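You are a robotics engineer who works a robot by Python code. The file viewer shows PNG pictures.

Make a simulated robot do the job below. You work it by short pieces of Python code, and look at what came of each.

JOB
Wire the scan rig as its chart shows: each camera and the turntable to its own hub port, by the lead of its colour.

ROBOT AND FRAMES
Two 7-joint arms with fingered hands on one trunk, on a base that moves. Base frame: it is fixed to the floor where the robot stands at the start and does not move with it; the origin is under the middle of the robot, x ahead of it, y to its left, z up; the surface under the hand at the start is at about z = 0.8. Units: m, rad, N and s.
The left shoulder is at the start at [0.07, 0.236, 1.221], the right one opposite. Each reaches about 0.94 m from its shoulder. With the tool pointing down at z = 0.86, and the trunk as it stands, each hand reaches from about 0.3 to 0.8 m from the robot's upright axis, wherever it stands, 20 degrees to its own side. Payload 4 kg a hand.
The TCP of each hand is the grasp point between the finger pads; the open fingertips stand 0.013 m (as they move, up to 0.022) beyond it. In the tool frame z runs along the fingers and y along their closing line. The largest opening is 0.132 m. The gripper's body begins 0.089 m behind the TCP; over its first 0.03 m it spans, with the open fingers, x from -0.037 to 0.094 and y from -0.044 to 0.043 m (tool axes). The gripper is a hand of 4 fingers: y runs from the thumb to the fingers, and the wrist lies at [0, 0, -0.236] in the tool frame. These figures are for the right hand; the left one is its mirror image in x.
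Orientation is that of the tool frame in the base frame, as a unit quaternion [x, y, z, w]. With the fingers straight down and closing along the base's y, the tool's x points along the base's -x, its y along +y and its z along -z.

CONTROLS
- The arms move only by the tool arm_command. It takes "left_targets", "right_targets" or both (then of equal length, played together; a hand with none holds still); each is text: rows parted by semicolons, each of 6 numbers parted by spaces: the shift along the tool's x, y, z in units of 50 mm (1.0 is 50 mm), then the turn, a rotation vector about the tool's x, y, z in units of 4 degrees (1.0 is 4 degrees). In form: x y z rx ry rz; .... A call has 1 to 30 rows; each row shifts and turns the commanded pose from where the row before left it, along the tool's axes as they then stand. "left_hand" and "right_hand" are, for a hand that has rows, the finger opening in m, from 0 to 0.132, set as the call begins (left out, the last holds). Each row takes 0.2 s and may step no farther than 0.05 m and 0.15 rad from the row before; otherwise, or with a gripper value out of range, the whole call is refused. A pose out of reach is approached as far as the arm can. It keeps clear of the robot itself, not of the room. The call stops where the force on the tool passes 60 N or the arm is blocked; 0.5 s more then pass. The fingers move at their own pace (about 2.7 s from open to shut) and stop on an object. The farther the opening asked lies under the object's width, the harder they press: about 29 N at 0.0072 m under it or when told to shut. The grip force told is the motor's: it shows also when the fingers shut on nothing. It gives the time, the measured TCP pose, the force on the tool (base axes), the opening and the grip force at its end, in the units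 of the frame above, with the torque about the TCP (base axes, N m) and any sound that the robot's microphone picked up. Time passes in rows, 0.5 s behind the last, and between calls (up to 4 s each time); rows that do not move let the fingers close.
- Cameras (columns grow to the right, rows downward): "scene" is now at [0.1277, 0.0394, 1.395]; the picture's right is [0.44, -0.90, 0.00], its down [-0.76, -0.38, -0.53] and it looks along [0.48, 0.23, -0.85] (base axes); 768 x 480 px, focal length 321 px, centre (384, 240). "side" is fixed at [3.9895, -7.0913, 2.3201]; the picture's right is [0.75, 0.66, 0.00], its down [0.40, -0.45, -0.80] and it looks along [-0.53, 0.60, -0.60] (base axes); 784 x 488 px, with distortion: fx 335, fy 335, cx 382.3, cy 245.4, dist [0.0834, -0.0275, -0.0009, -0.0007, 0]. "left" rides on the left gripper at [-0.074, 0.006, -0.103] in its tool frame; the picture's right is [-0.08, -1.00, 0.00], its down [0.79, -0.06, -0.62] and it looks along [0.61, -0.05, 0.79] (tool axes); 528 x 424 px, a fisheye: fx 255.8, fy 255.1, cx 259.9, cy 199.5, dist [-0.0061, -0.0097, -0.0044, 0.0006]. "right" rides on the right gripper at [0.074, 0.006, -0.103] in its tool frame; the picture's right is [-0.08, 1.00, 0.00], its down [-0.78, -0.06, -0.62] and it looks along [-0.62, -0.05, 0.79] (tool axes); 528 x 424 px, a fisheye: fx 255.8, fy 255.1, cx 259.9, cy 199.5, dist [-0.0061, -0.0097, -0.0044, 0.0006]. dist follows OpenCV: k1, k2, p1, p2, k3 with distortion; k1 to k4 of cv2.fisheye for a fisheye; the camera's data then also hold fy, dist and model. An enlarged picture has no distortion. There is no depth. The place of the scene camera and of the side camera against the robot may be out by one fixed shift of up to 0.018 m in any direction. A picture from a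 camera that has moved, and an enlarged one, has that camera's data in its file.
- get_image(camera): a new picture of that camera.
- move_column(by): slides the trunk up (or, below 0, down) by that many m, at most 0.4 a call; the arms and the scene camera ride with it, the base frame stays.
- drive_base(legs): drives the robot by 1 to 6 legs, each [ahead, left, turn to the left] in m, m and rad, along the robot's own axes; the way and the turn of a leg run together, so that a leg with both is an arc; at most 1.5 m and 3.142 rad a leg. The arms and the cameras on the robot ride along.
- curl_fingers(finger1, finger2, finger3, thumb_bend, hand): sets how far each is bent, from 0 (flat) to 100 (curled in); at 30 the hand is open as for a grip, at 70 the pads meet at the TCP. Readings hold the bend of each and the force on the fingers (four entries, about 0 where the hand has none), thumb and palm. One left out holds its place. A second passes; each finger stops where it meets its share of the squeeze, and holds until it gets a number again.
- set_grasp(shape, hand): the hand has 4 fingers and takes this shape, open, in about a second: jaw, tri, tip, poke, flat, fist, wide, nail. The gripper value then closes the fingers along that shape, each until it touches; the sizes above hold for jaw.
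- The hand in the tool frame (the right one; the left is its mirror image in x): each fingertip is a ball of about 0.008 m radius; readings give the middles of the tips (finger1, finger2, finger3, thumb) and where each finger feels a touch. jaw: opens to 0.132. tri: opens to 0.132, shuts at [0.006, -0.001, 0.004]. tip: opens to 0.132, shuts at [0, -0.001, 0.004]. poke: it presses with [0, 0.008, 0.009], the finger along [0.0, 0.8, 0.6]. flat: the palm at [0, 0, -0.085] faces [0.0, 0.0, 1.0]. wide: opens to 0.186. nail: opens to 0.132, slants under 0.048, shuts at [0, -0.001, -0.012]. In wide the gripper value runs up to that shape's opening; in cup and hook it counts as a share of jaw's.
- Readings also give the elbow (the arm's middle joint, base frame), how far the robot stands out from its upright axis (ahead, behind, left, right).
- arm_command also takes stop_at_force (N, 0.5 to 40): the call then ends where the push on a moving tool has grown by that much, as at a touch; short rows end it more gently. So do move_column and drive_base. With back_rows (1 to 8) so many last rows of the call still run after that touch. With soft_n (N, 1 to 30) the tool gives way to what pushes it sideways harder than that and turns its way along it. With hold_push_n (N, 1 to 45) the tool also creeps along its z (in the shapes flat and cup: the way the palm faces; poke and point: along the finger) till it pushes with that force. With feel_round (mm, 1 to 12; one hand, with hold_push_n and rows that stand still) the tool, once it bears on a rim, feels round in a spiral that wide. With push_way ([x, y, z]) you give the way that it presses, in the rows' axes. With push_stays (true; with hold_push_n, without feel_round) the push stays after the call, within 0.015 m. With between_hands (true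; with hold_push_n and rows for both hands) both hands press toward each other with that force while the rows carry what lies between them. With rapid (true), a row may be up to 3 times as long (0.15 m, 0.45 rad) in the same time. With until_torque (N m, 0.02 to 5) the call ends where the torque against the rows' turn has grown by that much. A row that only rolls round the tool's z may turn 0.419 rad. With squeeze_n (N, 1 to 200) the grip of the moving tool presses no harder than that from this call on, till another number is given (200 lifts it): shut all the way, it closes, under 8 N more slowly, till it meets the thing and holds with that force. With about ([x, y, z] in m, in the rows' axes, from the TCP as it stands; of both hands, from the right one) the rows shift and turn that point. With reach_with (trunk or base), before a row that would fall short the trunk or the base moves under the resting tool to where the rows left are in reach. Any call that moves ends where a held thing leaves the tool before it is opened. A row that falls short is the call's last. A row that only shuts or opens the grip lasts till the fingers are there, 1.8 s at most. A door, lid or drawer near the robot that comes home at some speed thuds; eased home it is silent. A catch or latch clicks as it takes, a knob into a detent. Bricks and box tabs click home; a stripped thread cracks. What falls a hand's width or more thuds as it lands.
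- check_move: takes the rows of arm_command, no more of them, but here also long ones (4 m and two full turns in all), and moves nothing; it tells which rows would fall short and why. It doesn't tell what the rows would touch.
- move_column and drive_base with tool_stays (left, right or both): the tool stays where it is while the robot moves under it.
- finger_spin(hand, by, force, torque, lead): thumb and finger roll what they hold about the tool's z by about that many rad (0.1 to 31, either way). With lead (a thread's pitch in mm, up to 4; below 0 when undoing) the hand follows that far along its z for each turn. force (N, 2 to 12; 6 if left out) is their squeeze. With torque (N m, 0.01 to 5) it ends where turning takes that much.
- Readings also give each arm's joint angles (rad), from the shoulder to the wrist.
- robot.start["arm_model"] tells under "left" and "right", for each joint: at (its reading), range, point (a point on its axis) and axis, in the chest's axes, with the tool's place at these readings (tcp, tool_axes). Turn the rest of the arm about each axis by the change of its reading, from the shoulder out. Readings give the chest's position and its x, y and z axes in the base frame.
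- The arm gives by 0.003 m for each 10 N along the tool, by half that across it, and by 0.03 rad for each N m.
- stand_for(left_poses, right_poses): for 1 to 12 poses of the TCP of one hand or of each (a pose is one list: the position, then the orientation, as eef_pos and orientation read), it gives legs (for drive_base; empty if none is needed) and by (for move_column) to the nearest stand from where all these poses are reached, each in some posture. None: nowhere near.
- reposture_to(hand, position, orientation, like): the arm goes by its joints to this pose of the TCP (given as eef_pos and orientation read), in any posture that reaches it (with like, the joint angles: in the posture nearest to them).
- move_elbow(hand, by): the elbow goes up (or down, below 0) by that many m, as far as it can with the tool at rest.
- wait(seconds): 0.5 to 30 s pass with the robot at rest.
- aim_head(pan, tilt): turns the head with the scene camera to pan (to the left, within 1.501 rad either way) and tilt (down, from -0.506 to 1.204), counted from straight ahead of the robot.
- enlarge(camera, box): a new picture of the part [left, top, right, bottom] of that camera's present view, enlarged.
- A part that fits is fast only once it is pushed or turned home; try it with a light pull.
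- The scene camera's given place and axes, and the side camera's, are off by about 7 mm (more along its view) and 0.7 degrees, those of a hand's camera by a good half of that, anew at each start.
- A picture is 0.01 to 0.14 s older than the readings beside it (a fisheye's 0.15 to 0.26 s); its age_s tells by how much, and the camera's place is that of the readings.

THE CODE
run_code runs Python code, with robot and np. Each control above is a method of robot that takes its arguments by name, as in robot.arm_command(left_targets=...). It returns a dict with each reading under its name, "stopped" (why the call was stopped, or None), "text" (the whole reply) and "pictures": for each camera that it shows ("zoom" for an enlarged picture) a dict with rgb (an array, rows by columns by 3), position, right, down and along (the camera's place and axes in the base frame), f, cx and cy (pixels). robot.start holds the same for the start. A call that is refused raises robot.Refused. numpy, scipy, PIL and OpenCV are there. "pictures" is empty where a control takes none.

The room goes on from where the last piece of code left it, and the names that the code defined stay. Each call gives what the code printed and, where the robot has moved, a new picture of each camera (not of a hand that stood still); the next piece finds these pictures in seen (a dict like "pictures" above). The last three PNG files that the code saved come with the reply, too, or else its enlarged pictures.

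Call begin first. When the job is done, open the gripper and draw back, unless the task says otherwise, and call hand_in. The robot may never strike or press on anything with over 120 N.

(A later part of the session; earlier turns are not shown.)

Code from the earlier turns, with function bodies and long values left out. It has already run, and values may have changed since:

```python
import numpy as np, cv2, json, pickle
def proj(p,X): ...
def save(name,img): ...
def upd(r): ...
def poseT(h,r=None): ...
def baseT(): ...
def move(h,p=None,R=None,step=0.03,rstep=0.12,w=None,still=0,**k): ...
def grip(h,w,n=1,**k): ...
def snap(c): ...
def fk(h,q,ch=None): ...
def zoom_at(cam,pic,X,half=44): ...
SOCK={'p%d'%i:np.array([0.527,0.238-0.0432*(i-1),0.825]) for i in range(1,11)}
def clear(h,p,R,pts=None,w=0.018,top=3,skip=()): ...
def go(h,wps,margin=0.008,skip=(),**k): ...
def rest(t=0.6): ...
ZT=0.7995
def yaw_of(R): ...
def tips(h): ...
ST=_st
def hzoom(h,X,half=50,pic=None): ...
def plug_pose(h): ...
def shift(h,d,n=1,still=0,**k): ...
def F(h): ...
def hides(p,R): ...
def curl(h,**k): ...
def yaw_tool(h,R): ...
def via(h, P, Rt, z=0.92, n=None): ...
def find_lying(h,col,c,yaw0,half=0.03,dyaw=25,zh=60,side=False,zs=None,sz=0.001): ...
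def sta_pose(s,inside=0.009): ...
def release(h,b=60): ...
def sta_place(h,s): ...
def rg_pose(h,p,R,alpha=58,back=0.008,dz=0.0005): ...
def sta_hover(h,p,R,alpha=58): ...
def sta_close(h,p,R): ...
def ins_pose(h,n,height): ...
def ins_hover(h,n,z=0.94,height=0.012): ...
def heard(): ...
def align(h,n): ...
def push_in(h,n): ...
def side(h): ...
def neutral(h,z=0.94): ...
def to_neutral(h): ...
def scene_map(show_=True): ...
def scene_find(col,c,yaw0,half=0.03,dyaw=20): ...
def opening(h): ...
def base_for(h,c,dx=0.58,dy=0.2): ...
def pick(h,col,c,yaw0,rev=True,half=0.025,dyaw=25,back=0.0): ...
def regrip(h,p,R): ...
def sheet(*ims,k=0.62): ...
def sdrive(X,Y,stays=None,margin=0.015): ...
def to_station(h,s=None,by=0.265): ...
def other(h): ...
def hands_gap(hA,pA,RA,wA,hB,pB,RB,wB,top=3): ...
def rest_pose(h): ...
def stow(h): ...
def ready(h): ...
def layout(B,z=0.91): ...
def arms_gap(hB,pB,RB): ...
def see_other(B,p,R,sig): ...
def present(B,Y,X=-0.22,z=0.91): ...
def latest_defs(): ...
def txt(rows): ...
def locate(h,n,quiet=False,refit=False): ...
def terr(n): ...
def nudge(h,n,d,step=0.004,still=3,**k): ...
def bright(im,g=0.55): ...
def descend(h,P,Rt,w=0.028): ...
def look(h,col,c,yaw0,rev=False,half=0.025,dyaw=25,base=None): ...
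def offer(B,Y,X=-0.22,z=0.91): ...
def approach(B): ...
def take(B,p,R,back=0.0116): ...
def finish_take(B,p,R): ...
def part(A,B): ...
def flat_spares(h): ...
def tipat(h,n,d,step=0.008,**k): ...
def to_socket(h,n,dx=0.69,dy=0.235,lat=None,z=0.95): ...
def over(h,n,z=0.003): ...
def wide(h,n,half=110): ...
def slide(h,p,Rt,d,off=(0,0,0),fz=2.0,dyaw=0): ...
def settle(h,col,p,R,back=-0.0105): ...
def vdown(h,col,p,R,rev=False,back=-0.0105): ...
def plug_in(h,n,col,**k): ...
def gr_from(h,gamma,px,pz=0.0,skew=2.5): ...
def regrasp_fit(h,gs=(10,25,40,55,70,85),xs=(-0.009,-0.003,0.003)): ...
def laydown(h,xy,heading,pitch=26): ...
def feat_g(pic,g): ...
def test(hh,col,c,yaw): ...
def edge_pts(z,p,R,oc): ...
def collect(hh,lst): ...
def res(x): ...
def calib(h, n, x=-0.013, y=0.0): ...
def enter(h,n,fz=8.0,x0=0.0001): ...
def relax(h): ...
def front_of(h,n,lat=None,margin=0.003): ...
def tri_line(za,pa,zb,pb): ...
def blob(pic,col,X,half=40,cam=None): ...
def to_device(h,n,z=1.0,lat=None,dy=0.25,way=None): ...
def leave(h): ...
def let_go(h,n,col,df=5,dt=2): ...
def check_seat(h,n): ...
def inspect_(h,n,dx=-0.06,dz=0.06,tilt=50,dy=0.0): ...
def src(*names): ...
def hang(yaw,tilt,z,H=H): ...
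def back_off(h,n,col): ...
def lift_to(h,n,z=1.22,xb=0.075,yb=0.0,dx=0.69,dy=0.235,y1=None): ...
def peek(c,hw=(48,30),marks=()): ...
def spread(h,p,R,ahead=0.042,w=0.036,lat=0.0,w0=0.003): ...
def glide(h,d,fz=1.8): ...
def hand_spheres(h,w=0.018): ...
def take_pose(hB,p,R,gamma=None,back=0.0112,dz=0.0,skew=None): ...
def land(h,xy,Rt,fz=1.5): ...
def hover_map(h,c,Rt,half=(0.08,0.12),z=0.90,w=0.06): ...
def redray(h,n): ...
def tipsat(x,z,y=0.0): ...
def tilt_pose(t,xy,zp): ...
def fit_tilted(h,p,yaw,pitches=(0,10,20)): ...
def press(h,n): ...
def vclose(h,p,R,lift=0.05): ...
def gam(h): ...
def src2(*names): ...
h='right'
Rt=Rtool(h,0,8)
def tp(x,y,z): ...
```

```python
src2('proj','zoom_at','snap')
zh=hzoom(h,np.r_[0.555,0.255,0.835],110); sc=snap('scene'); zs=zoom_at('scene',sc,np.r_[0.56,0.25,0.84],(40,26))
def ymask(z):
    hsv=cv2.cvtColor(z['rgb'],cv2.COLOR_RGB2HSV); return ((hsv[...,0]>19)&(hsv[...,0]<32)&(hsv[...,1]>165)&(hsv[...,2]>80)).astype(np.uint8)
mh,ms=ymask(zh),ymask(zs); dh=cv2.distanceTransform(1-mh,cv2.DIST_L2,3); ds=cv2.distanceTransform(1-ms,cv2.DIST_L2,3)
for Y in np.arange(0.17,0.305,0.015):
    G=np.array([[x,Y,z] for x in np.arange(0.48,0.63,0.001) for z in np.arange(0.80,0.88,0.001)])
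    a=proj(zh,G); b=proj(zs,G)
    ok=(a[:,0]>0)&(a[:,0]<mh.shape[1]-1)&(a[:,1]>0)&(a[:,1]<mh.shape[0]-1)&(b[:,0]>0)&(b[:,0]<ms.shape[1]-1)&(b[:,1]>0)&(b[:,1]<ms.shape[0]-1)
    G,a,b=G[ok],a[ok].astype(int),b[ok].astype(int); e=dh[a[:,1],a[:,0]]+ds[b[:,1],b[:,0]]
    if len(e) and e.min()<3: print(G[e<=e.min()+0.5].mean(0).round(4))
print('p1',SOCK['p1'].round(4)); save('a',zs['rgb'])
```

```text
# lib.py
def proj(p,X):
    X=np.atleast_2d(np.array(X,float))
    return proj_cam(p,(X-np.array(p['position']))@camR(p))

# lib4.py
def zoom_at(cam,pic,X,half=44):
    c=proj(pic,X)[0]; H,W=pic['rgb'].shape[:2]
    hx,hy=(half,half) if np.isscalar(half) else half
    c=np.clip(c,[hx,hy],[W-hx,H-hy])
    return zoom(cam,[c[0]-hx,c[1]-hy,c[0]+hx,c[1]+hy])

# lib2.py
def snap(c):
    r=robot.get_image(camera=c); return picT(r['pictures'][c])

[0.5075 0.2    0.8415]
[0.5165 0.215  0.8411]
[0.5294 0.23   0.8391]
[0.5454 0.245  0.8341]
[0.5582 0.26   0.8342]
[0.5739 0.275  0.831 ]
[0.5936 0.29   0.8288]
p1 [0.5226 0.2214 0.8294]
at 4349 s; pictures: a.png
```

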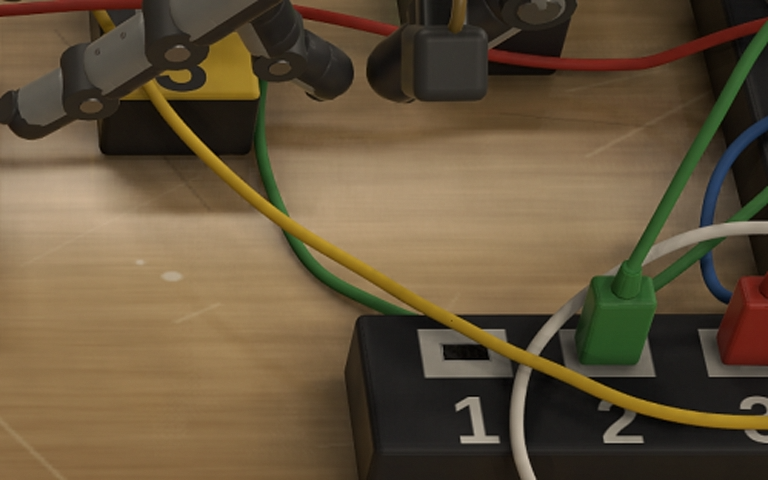

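```python
T=np.array(ST['r'][h+'_fingertips'])[[1,3]].mean(0)
path=[(0.588,0.250,0.828),(0.562,0.268,0.828),(0.535,0.280,0.828),(0.51,0.283,0.828),(0.488,0.283,0.828)]
for q in path: print(q,clear(h,tp(*q),Rt,w=0.005,top=2,skip=('table',)))
ims=[]
for q in path:
    r=move(h,tp(*q),Rt,step=0.006,still=2,stop_at_force=1.8); print(q,F(h).round(1),ST['r'][h+'_finger forces'])
    if r['stopped']: break
rest(0.5); sheet(bright(hzoom(h,np.r_[0.52,0.25,0.835],110)['rgb'],0.7)[24:504],peek(np.r_[0.56,0.25,0.85],(66,44)),k=1.0)
```

```text
(0.588, 0.25, 0.828) [(0.0092, 'stand2', 'spare'), (0.0274, 'stand3', 'finger')]
(0.562, 0.268, 0.828) [(0.0074, 'stand2', 'spare'), (0.0141, 'hub', 'thumb')]
(0.535, 0.28, 0.828) [(0.006, 'hub', 'thumb'), (0.0117, 'stand2', 'spare')]
(0.51, 0.283, 0.828) [(0.0086, 'hub', 'thumb'), (0.0323, 'stand2', 'spare')]
(0.488, 0.283, 0.828) [(0.0086, 'hub', 'thumb'), (0.0449, 'stand1', 'spare')]
  > right hand out of reach, approached as far as the arm can: row 9 (row 9: the arm is stretched; short by 0.005 m and 0.0 rad)
(0.588, 0.25, 0.828) [-0.6 -0.5  0.1] [0.0, 0.0, 0.0, 0.1, 0.1, 0.0]
(0.562, 0.268, 0.828) [-0.1 -0.3  0.1] [0.0, 0.0, 0.0, 0.1, 0.0, 0.0]
(0.535, 0.28, 0.828) [-0.5  0.   0.4] [0.1, 0.1, 0.0, 0.0, 0.0, 0.1]
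(0.51, 0.283, 0.828) [ 0.3 -0.5  0.2] [0.1, 0.0, 0.1, 0.0, 0.1, 0.1]
(0.488, 0.283, 0.828) [0.8 0.1 0. ] [0.0, 0.0, 0.0, 0.0, 0.0, 0.0]
at 4359 s; pictures: scene, right, side, a.png
```

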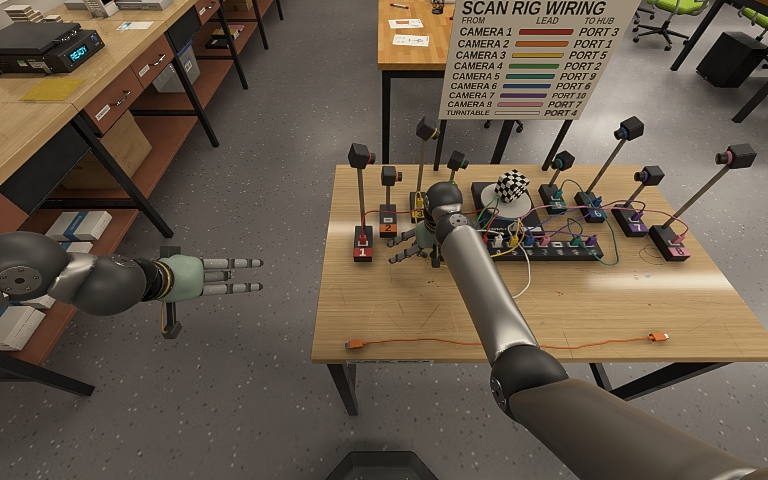

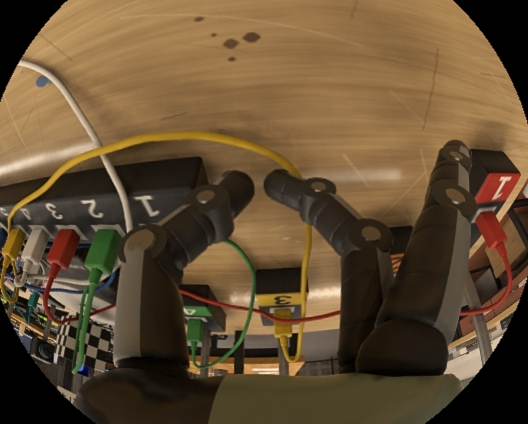

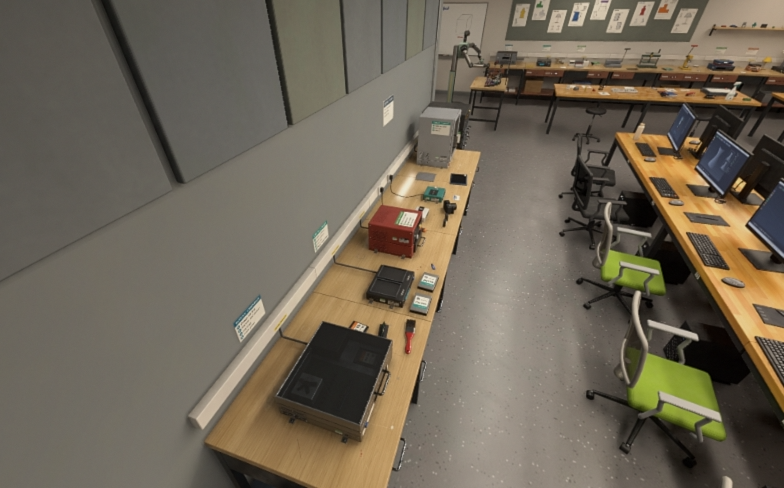

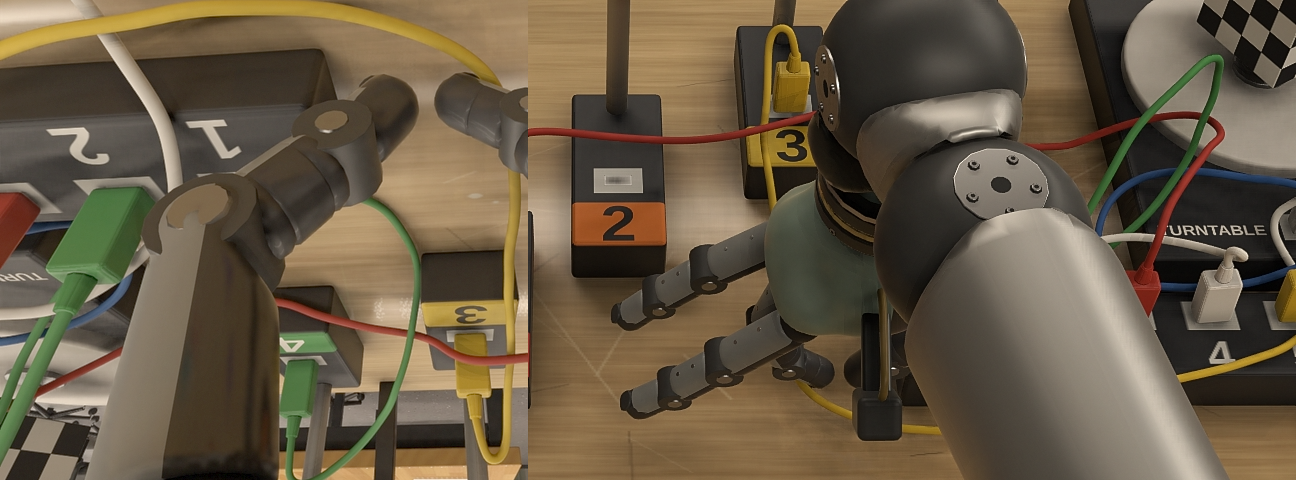

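```python
path=[(0.490,0.295,0.816),(0.51,0.297,0.820),(0.525,0.290,0.835),(0.53,0.283,0.87),(0.53,0.28,0.90)]
for q in path: print(q,clear(h,tp(*q),Rt,w=0.005,top=2,skip=()))
for q in path:
    r=move(h,tp(*q),Rt,step=0.005,still=2,stop_at_force=1.8); print(q,F(h).round(1),ST['r'][h+'_finger forces'])
    if r['stopped']: break
rest(1.5); save('a',bright(hzoom(h,np.r_[0.52,0.23,0.835],120)['rgb'],0.7))
```

```text
(0.49, 0.295, 0.816) [(0.0068, 'table', 'thumb'), (0.0121, 'hub', 'thumb')]
(0.51, 0.297, 0.82) [(0.0108, 'table', 'thumb'), (0.0159, 'hub', 'thumb')]
(0.525, 0.29, 0.835) [(0.0182, 'hub', 'thumb'), (0.0236, 'stand2', 'spare')]
(0.53, 0.283, 0.87) [(0.0364, 'hub', 'thumb'), (0.0519, 'stand2', 'spare')]
(0.53, 0.28, 0.9) [(0.0633, 'hub', 'thumb'), (0.0695, 'pole1', 'spare')]
(0.49, 0.295, 0.816) [0.4 0.2 0.3] [0.1, 0.1, 0.0, 0.0, 0.1, 0.0]
(0.51, 0.297, 0.82) [ 0.1 -0.2  0. ] [0.0, 0.0, 0.1, 0.0, 0.0, 0.1]
(0.525, 0.29, 0.835) [ 0.  -0.2  0.3] [0.0, 0.0, 0.0, 0.0, 0.0, 0.0]
(0.53, 0.283, 0.87) [-0.3  0.3  0.1] [0.1, 0.1, 0.1, 0.1, 0.0, 0.0]
(0.53, 0.28, 0.9) [ 0.1  0.  -0.4] [0.0, 0.0, 0.0, 0.0, 0.0, 0.0]
at 4369 s; pictures: scene, right, side, a.png
```

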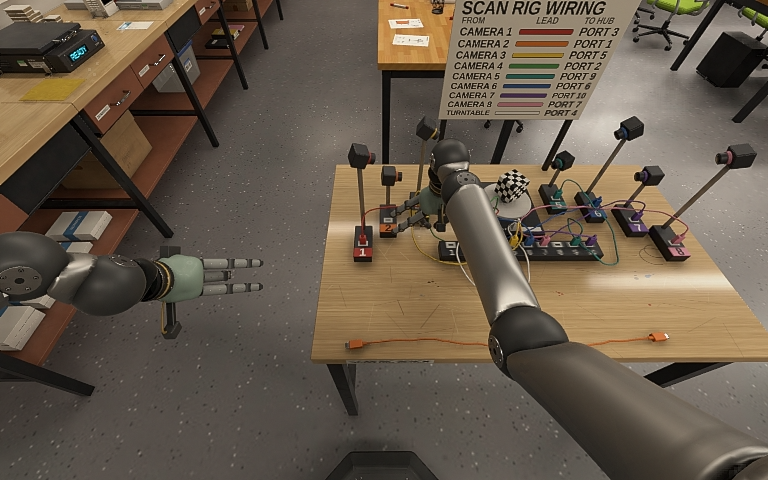

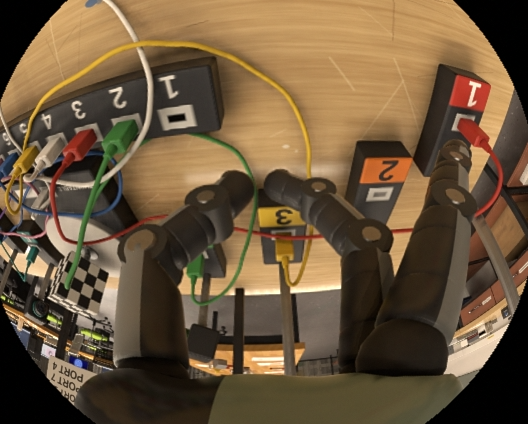

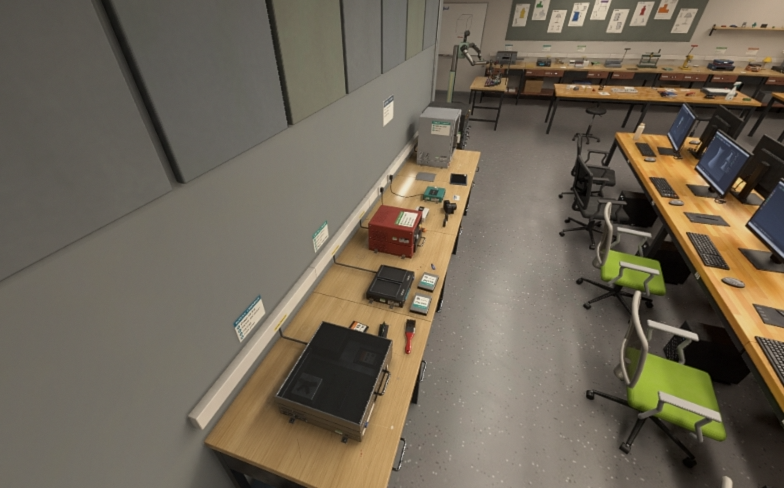

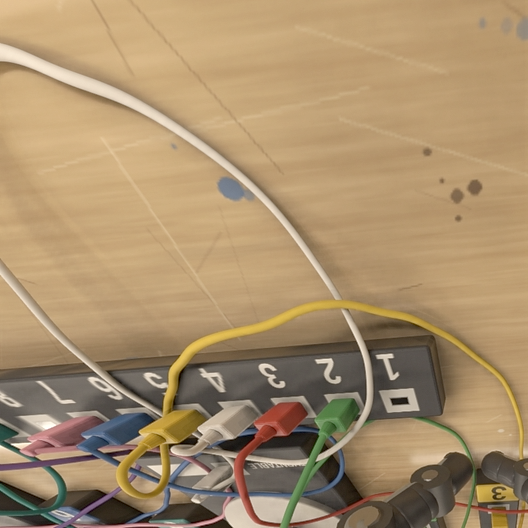

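```python
go(h,[(poseT(h)[0]+[-0.06,-0.02,0.06],Rt)],margin=0.005); upd(robot.set_grasp(shape='tip',hand=h)); stow(h)
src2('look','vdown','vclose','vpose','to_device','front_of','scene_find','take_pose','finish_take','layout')
rest(0.6); sheet(peek(np.r_[0.247,0.47,0.80],(40,27)),peek(np.r_[0.28,-0.225,0.80],(40,27)),k=0.8)
```

```text
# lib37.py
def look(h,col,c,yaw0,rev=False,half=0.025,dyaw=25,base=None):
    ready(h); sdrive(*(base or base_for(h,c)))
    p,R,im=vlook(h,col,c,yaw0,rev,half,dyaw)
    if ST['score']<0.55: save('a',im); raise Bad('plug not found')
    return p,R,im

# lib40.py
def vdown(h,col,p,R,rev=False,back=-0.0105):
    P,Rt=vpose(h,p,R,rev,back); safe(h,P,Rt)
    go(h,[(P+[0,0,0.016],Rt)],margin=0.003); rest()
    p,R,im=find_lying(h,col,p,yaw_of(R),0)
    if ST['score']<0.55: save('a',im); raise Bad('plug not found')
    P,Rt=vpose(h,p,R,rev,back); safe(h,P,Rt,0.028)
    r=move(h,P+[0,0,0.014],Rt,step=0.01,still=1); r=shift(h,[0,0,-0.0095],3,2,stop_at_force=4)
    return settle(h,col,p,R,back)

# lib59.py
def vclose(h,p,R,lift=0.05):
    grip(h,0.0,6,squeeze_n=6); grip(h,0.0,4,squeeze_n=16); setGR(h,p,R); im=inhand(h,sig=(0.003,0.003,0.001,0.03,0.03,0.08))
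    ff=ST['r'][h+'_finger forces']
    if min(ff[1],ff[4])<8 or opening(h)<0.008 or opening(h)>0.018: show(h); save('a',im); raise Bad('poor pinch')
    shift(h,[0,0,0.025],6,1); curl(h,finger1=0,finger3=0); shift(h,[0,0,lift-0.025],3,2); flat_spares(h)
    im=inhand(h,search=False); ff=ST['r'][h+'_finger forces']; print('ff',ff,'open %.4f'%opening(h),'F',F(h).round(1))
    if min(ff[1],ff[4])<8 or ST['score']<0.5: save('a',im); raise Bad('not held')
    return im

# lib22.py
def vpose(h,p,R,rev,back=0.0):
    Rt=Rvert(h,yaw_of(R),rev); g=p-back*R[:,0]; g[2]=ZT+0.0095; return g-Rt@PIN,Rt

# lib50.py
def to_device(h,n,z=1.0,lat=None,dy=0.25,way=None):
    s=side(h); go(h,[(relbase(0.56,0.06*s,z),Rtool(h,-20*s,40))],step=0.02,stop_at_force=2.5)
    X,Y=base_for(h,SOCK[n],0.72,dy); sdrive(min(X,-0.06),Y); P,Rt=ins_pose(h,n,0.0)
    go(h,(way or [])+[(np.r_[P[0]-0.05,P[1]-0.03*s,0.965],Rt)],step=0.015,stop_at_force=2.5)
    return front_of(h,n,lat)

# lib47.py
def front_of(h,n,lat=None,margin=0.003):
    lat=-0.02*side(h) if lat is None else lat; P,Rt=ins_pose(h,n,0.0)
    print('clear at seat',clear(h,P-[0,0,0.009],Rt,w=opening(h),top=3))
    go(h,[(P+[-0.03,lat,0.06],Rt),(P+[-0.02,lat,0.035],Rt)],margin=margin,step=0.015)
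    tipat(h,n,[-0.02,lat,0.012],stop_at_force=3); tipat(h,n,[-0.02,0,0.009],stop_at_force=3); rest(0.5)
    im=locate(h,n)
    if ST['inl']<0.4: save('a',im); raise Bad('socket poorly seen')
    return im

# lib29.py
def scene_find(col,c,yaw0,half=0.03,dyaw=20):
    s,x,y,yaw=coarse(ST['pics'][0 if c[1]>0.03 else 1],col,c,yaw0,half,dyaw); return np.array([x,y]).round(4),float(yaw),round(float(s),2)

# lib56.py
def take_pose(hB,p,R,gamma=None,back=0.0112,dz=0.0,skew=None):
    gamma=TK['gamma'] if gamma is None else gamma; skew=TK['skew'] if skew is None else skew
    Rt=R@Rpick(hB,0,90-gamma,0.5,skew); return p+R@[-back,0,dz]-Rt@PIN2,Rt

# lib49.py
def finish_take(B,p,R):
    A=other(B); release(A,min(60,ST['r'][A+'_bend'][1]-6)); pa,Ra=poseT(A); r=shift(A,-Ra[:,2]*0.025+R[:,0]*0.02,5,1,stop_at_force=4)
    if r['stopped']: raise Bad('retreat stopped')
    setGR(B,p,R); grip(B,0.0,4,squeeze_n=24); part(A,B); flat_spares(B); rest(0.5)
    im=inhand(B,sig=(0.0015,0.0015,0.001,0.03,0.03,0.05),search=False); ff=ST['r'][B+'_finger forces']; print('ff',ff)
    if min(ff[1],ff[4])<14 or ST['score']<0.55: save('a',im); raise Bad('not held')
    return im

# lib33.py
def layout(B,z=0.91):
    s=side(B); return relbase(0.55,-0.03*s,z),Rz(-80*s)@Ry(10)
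at 4376 s; pictures: scene, right, side, a.png
```

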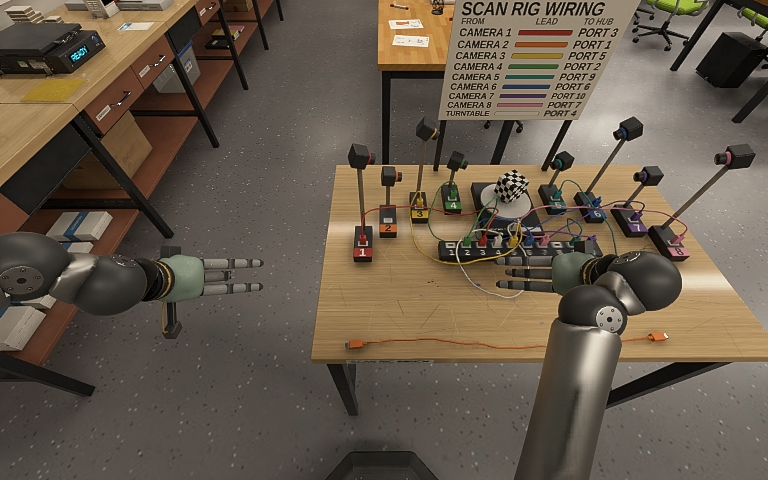

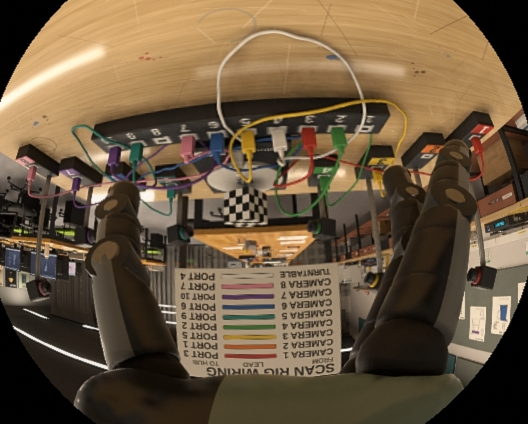

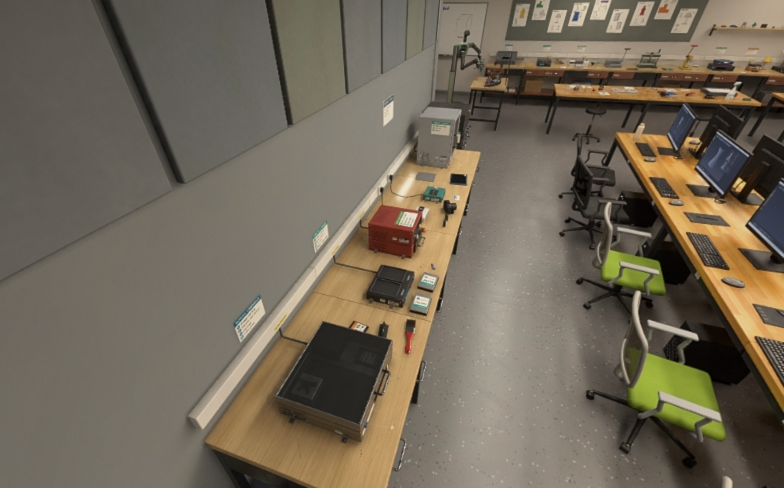

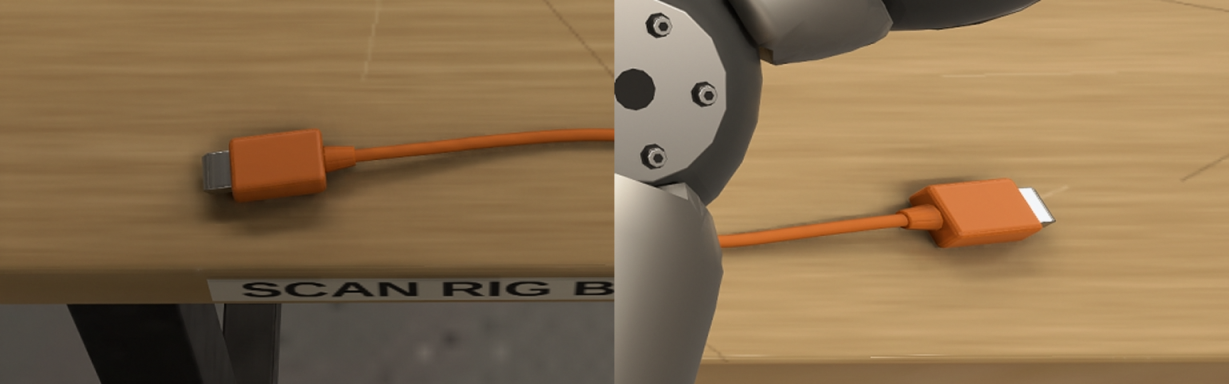

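```python
r=upd(robot.move_elbow(hand='right',by=0.33)); print(r['text'][:300] if r else None); print(np.round(ST['r']['right_joint angles'],2),np.round(ST['r']['right_elbow'],2))
```

```text
> right hand out of reach, approached as far as the arm can: row 1
time: 4376.3
left_eef_pos: [0.015, 0.8262, 0.981]
left_orientation: [0.935, 0.187, 0.295, -0.059]
left_wrist_force: [0.0, 0.0, 0.5]
left_wrist_torque: [0.02, 0.01, -0.01]
left_width: 0.1171
left_gripper_force: 0.1
left_shape: fingers
left_bend: [0.0, 60.0, 1.0, 60.0]
left_finger forces: [0.0, 0.0, 0
[ 0.   -0.18  0.28  2.23  0.66 -1.6  -2.57] [-0.15  0.19  1.02]
at 4376 s; pictures: scene, side
```

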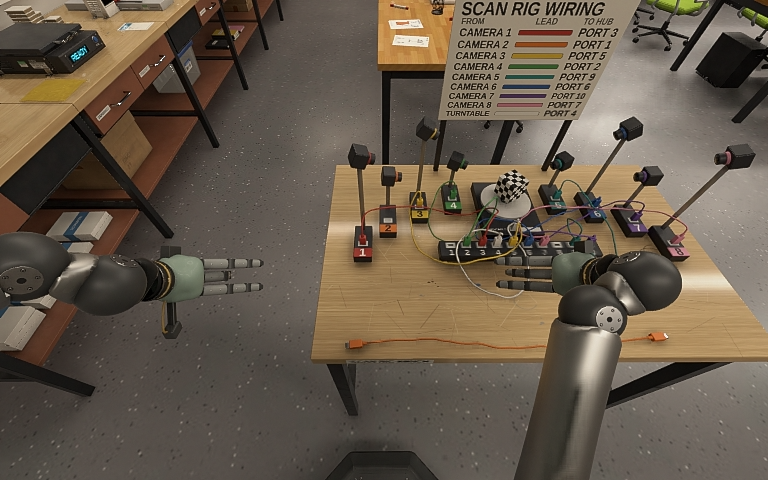

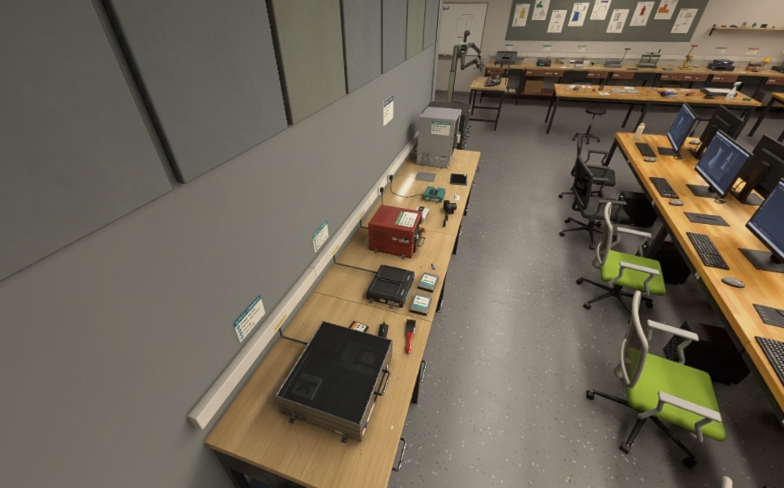

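```python
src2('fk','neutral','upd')
import itertools
ql=np.array(ST['r']['left_joint angles']); out=fk('left',ql); print([np.shape(o) for o in out])
b=baseT(); best=[]
pl=np.array(out[2]); ml=pl.copy(); ml[:,1]=2*b[1]-ml[:,1]
for sg in itertools.product([1,-1],repeat=7):
    o=fk('right',ql*np.array(sg)); Mx=np.diag([1,-1,1.])@out[1]@np.diag([-1,1,1.]) 
    best.append((np.abs(np.array(o[2])-ml).max()+np.abs(o[1]-Mx).max(),sg))
best.sort(); print(best[:3])
```

```text
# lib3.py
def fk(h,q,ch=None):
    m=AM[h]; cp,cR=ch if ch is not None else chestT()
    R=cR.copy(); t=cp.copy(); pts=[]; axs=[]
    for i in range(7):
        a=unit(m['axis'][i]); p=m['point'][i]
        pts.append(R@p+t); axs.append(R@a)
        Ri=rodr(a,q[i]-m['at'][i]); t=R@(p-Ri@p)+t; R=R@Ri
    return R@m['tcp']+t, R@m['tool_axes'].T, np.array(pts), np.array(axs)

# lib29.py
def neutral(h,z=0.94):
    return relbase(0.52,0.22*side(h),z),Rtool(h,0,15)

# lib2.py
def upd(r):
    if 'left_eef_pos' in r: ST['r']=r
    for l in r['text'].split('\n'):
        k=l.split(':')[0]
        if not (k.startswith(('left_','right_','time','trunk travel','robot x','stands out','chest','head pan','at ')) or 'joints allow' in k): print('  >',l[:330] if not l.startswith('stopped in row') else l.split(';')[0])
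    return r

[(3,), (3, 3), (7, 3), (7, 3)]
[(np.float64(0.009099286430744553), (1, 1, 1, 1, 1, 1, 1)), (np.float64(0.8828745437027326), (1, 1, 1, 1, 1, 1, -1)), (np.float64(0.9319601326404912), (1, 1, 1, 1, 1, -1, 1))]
at 4376 s; pictures: none, as the robot has not moved
```

```python
h='right'; sdrive(-0.34,0.30)
P,Rt=rest_pose(h); go(h,[(P+[0,0,0.10],Rt)])
pos=list(ST['r']['right_eef_pos']); ori=list(ST['r']['right_orientation'])
r=upd(robot.reposture_to(hand='right',position=pos,orientation=ori,like=[float(x) for x in ql])); print(np.round(ST['r']['right_joint angles'],2),np.round(ST['r']['right_elbow'],2),poseT(h)[0].round(3))
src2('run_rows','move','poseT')
```

```text
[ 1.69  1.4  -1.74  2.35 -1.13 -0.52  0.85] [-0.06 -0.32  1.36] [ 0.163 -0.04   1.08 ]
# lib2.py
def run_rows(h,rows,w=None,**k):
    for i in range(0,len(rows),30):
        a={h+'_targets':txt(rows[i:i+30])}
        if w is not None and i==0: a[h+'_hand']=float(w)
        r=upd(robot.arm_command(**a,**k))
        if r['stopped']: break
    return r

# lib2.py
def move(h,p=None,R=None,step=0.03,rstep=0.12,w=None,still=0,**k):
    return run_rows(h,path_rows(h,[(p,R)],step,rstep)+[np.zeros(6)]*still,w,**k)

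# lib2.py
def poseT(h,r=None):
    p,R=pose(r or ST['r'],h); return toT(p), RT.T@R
at 4385 s; pictures: scene, right, left, side
```

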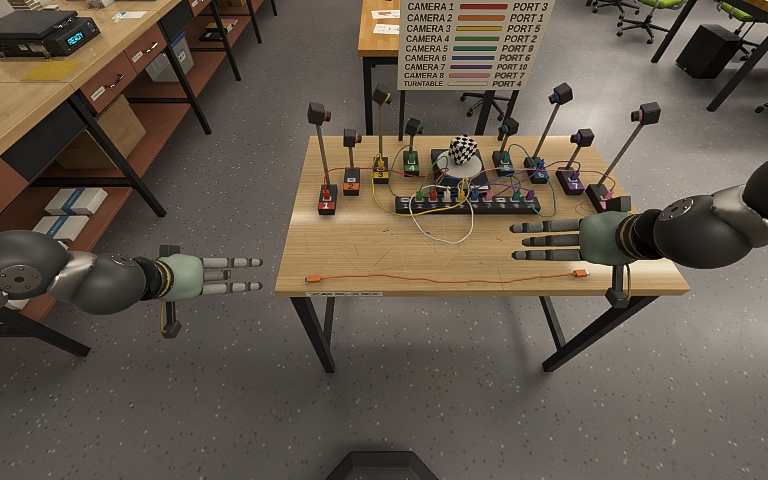

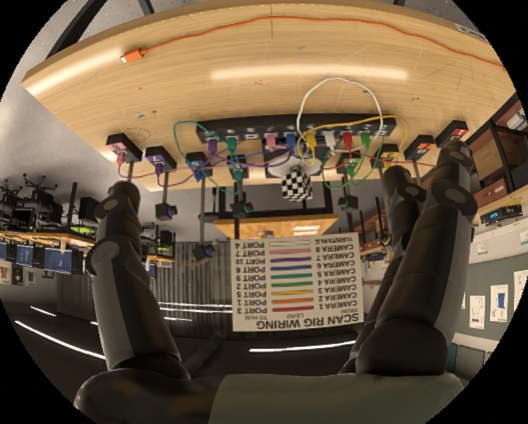

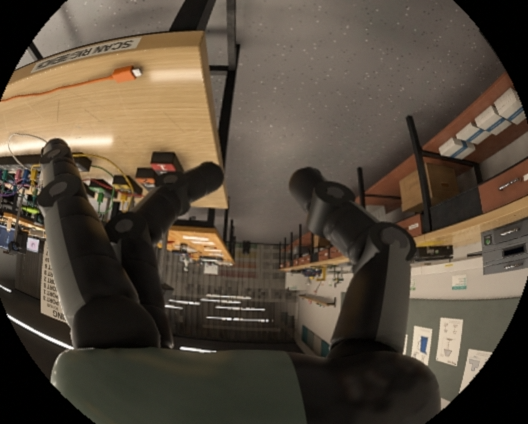

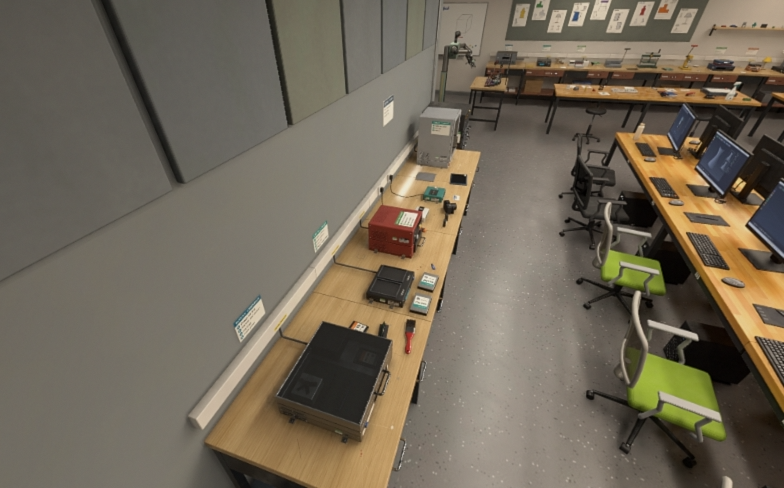

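```python
stow('right'); A='left'; col='orange'
p,R,im=look(A,col,(0.247,0.47),92,half=0.03); print(p.round(4),yaw_of(R)); save('a',im)
```

```text
orange p [0.2556 0.4712 0.8066] yaw 96.7 inl 0.91 score 0.86
[0.2556 0.4712 0.8066] 96.6923059932969
at 4396 s; pictures: scene, right, left, side, a.png
```

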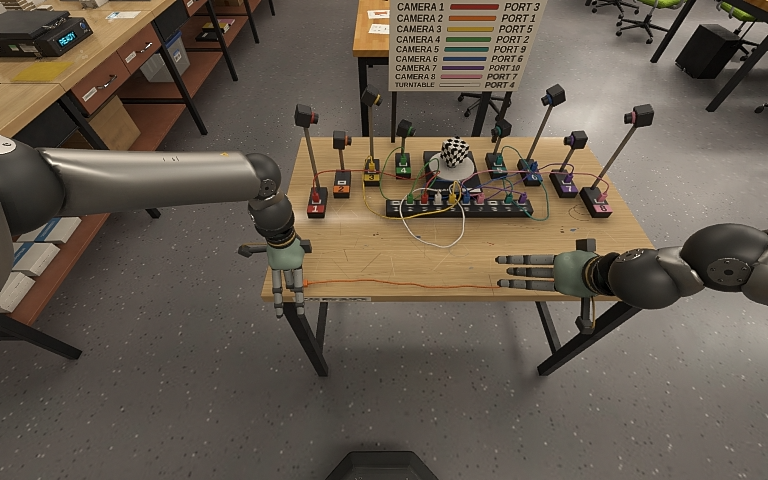

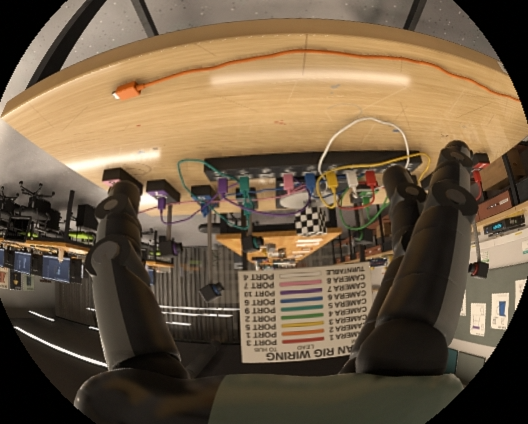

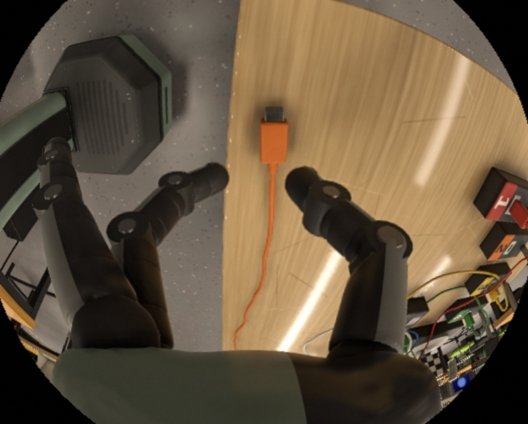

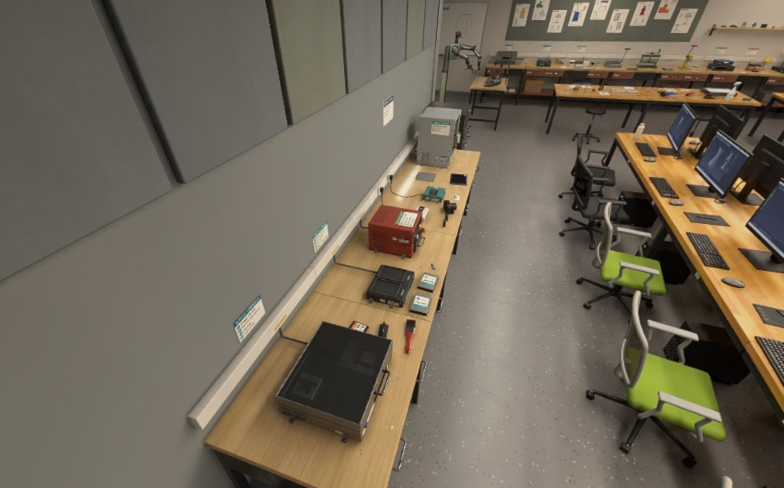

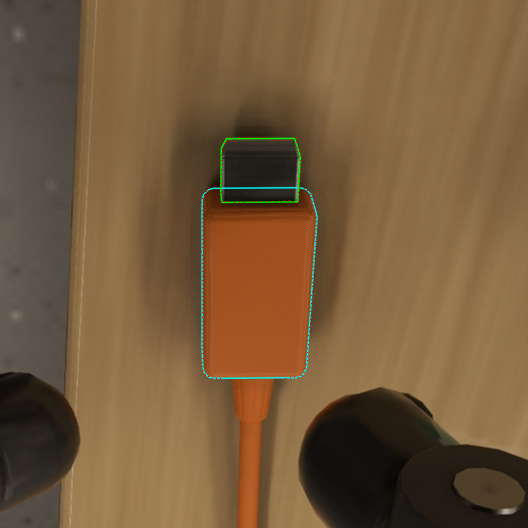

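```python
p,R,im1=vdown(A,col,p,R,back=-0.003); im2=vclose(A,p,R,lift=0.028); print(gam(A))
shift(A,[0.085,-0.012,0],10,2,stop_at_force=2)
lo=min((np.vstack(hides(*plug_pose(A)))[:,2]).min(),tips(A)[1,2]-0.0098,tips(A)[3,2]-0.0115)-ZT; print('lo',lo)
shift(A,[0,0,-(lo-0.003)],5,2,stop_at_force=3)
for i in range(10):
    if F(A)[2]>1.0: break
    shift(A,[0,0,-0.0008],1,2)
print('down',plug_pose(A)[0].round(4),F(A).round(1),(tips(A)[:,2]-ZT).round(4))
pL=plug_pose(A)[0]; release(A,60); shift(A,[0,0,0.04],4,2); rest(); sheet(im1,im2,bright(hzoom(A,pL,60)['rgb'],0.7),k=0.8)
```

```text
orange p [0.2559 0.4691 0.8063] yaw 96.7 inl 0.89 score 0.83
orange p [0.2559 0.4707 0.8059] yaw 96.8 inl 0.84 score 0.78
orange p [0.2555 0.4704 0.8049] yaw 96.6 inl 0.91 score 0.81
down: heights [ 9.6 11.1] ff [0.1, 0.3, 0.1, 0.0, 6.0, 0.0] F [0.5 0.2 5.6] tips in plug [[2.2, 22.3, 4.3], [2.2, -23.5, 5.6]]
inhand: pinch in plug [1.3 1.5 2.4] gamma 90.6 change [ 0.2 -3.5  1.5] [-1.3 -0.6 -0.2] inl 0.96 score 0.81
inhand: pinch in plug [2.2 1.3 3.8] gamma 89.9 change [-1.   0.2 -1.4] [ 0.1  0.7 -0.1] inl 0.84 score 0.78
ff [0.0, 14.5, 0.0, 0.0, 14.6, 0.0] open 0.0135 F [-0.1 -0.   0.1]
89.9331272538896
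lo 0.026193709478129823
down [0.3423 0.459  0.8054] [-0.2 -0.   1.7] [0.0279 0.0098 0.0282 0.0118]
  > stopped in row 2 (left hand): the held thing left the tool
at 4426 s; pictures: scene, left, side, a.png
```

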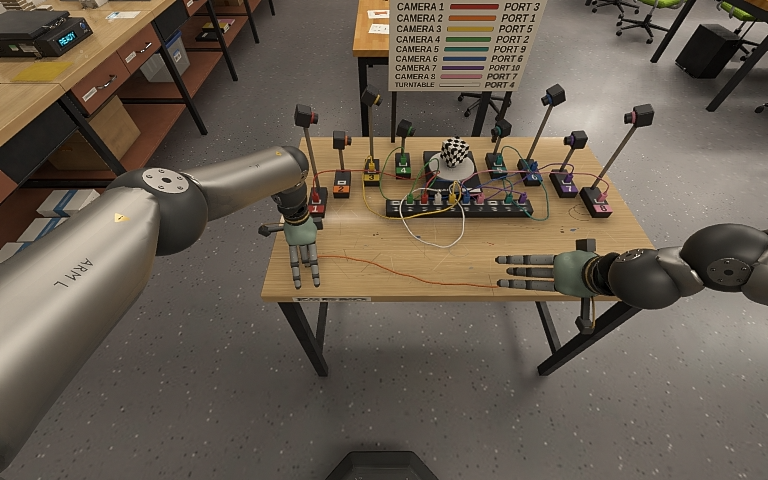

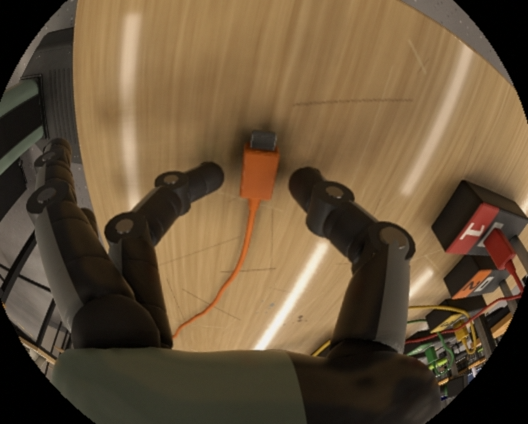

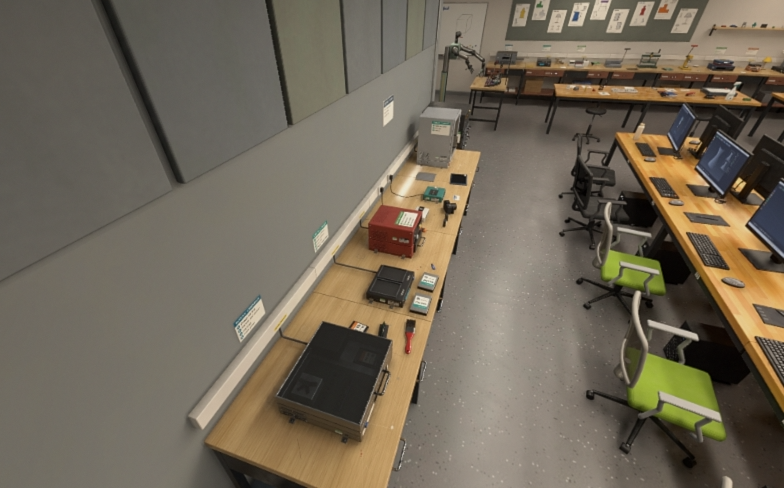

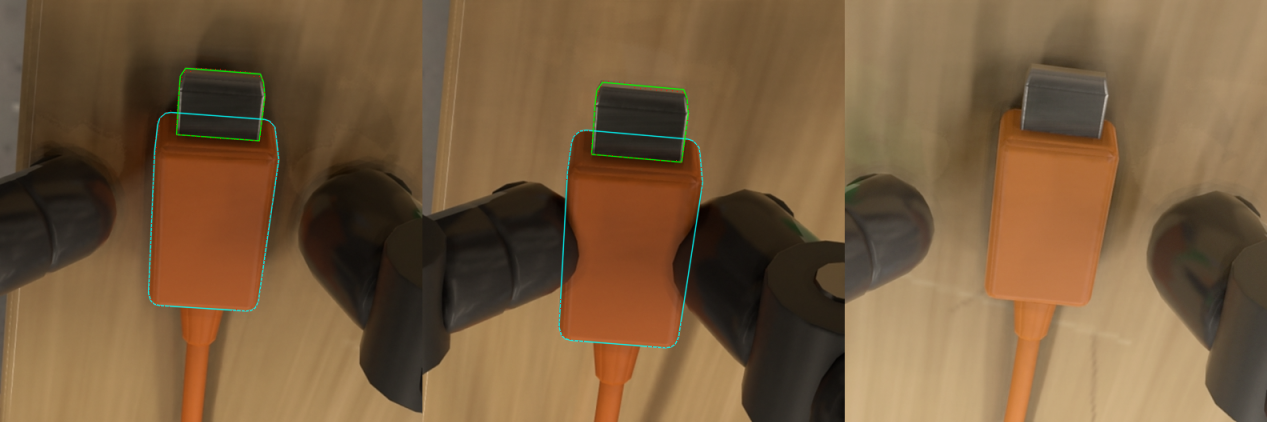

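```python
shift(A,[0,0,0.04],4,2); stow('left'); A='right'
p,R,im=look(A,col,(0.28,-0.225),-86,half=0.03); print(p.round(4),yaw_of(R)); save('a',im)
```

```text
orange p [ 0.2674 -0.2298  0.8055] yaw -84.1 inl 0.90 score 0.87
[ 0.2674 -0.2298  0.8055] -84.10155569020718
at 4441 s; pictures: scene, right, left, side, a.png
```

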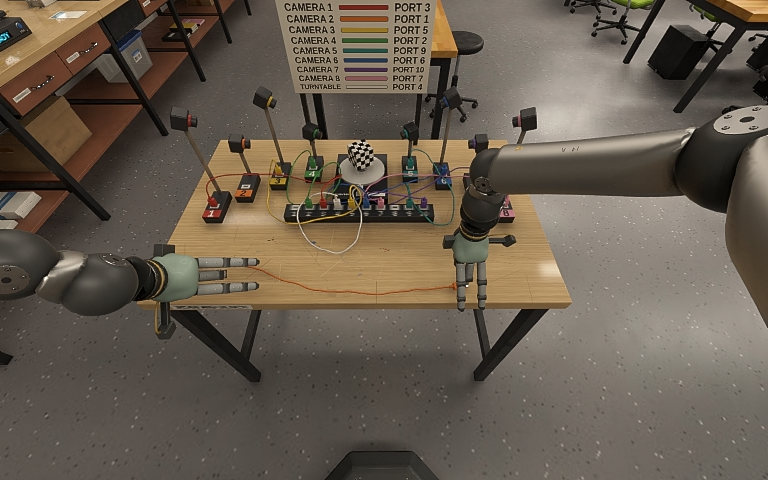

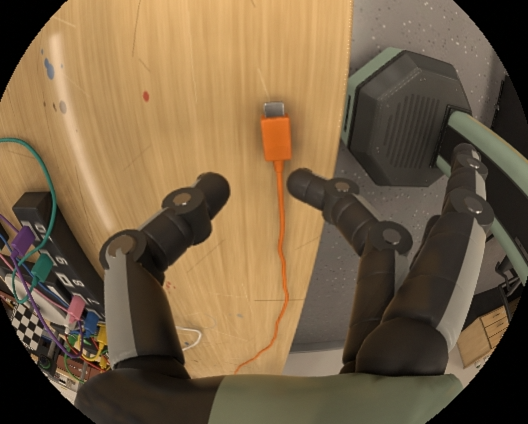

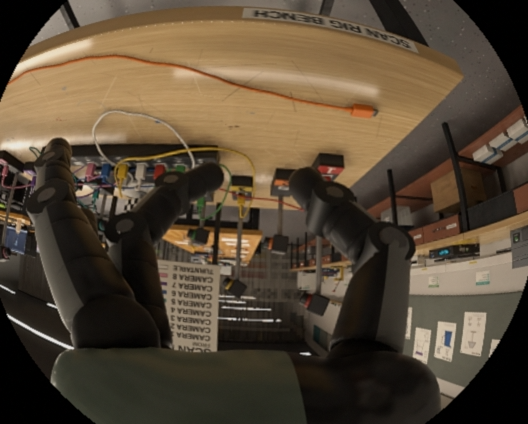

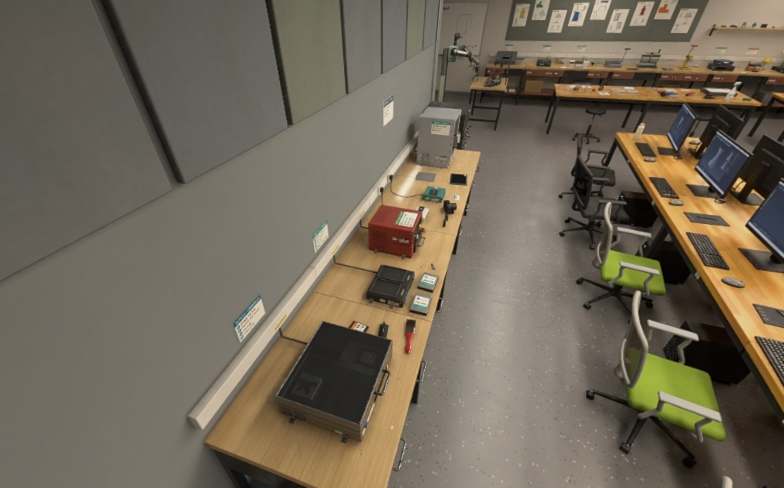

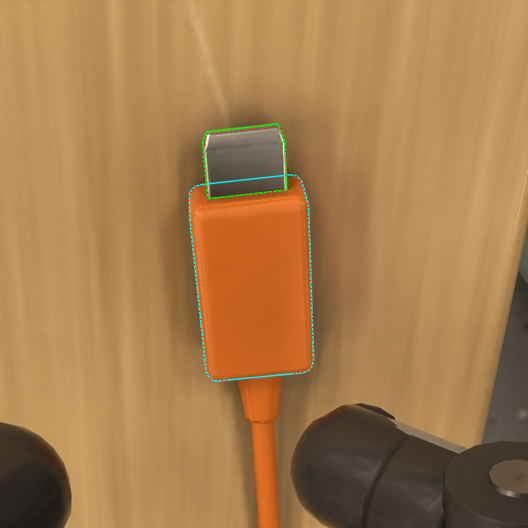

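```python
p,R,im1=vdown(A,col,p,R,back=-0.0112); im2=vclose(A,p,R); print(gam(A)); sheet(im1,im2)
```

```text
orange p [ 0.2671 -0.2287  0.8054] yaw -84.0 inl 0.98 score 0.91
orange p [ 0.2658 -0.2291  0.8042] yaw -84.0 inl 0.97 score 0.86
orange p [ 0.2667 -0.2303  0.8056] yaw -84.0 inl 0.91 score 0.84
down: heights [ 9.7 11.5] ff [0.1, 3.2, 0.0, 0.0, 3.8, 0.1] F [-0.6  0.4  6.4] tips in plug [[10.6, -23.3, 3.5], [10.6, 22.6, 5.7]]
inhand: pinch in plug [11.2  1.   3.8] gamma 89.1 change [-1.7  0.3 -0.3] [1.7 0.5 0.1] inl 0.97 score 0.91
inhand: pinch in plug [11.5  1.2  4. ] gamma 89.7 change [-0.2 -0.2 -0.4] [ 0.4 -0.6 -0.1] inl 0.94 score 0.89
ff [0.0, 14.5, 0.0, 0.0, 14.4, 0.1] open 0.0144 F [-0.2  0.1  0.2]
89.71739893267953
at 4459 s; pictures: scene, right, side, a.png
```

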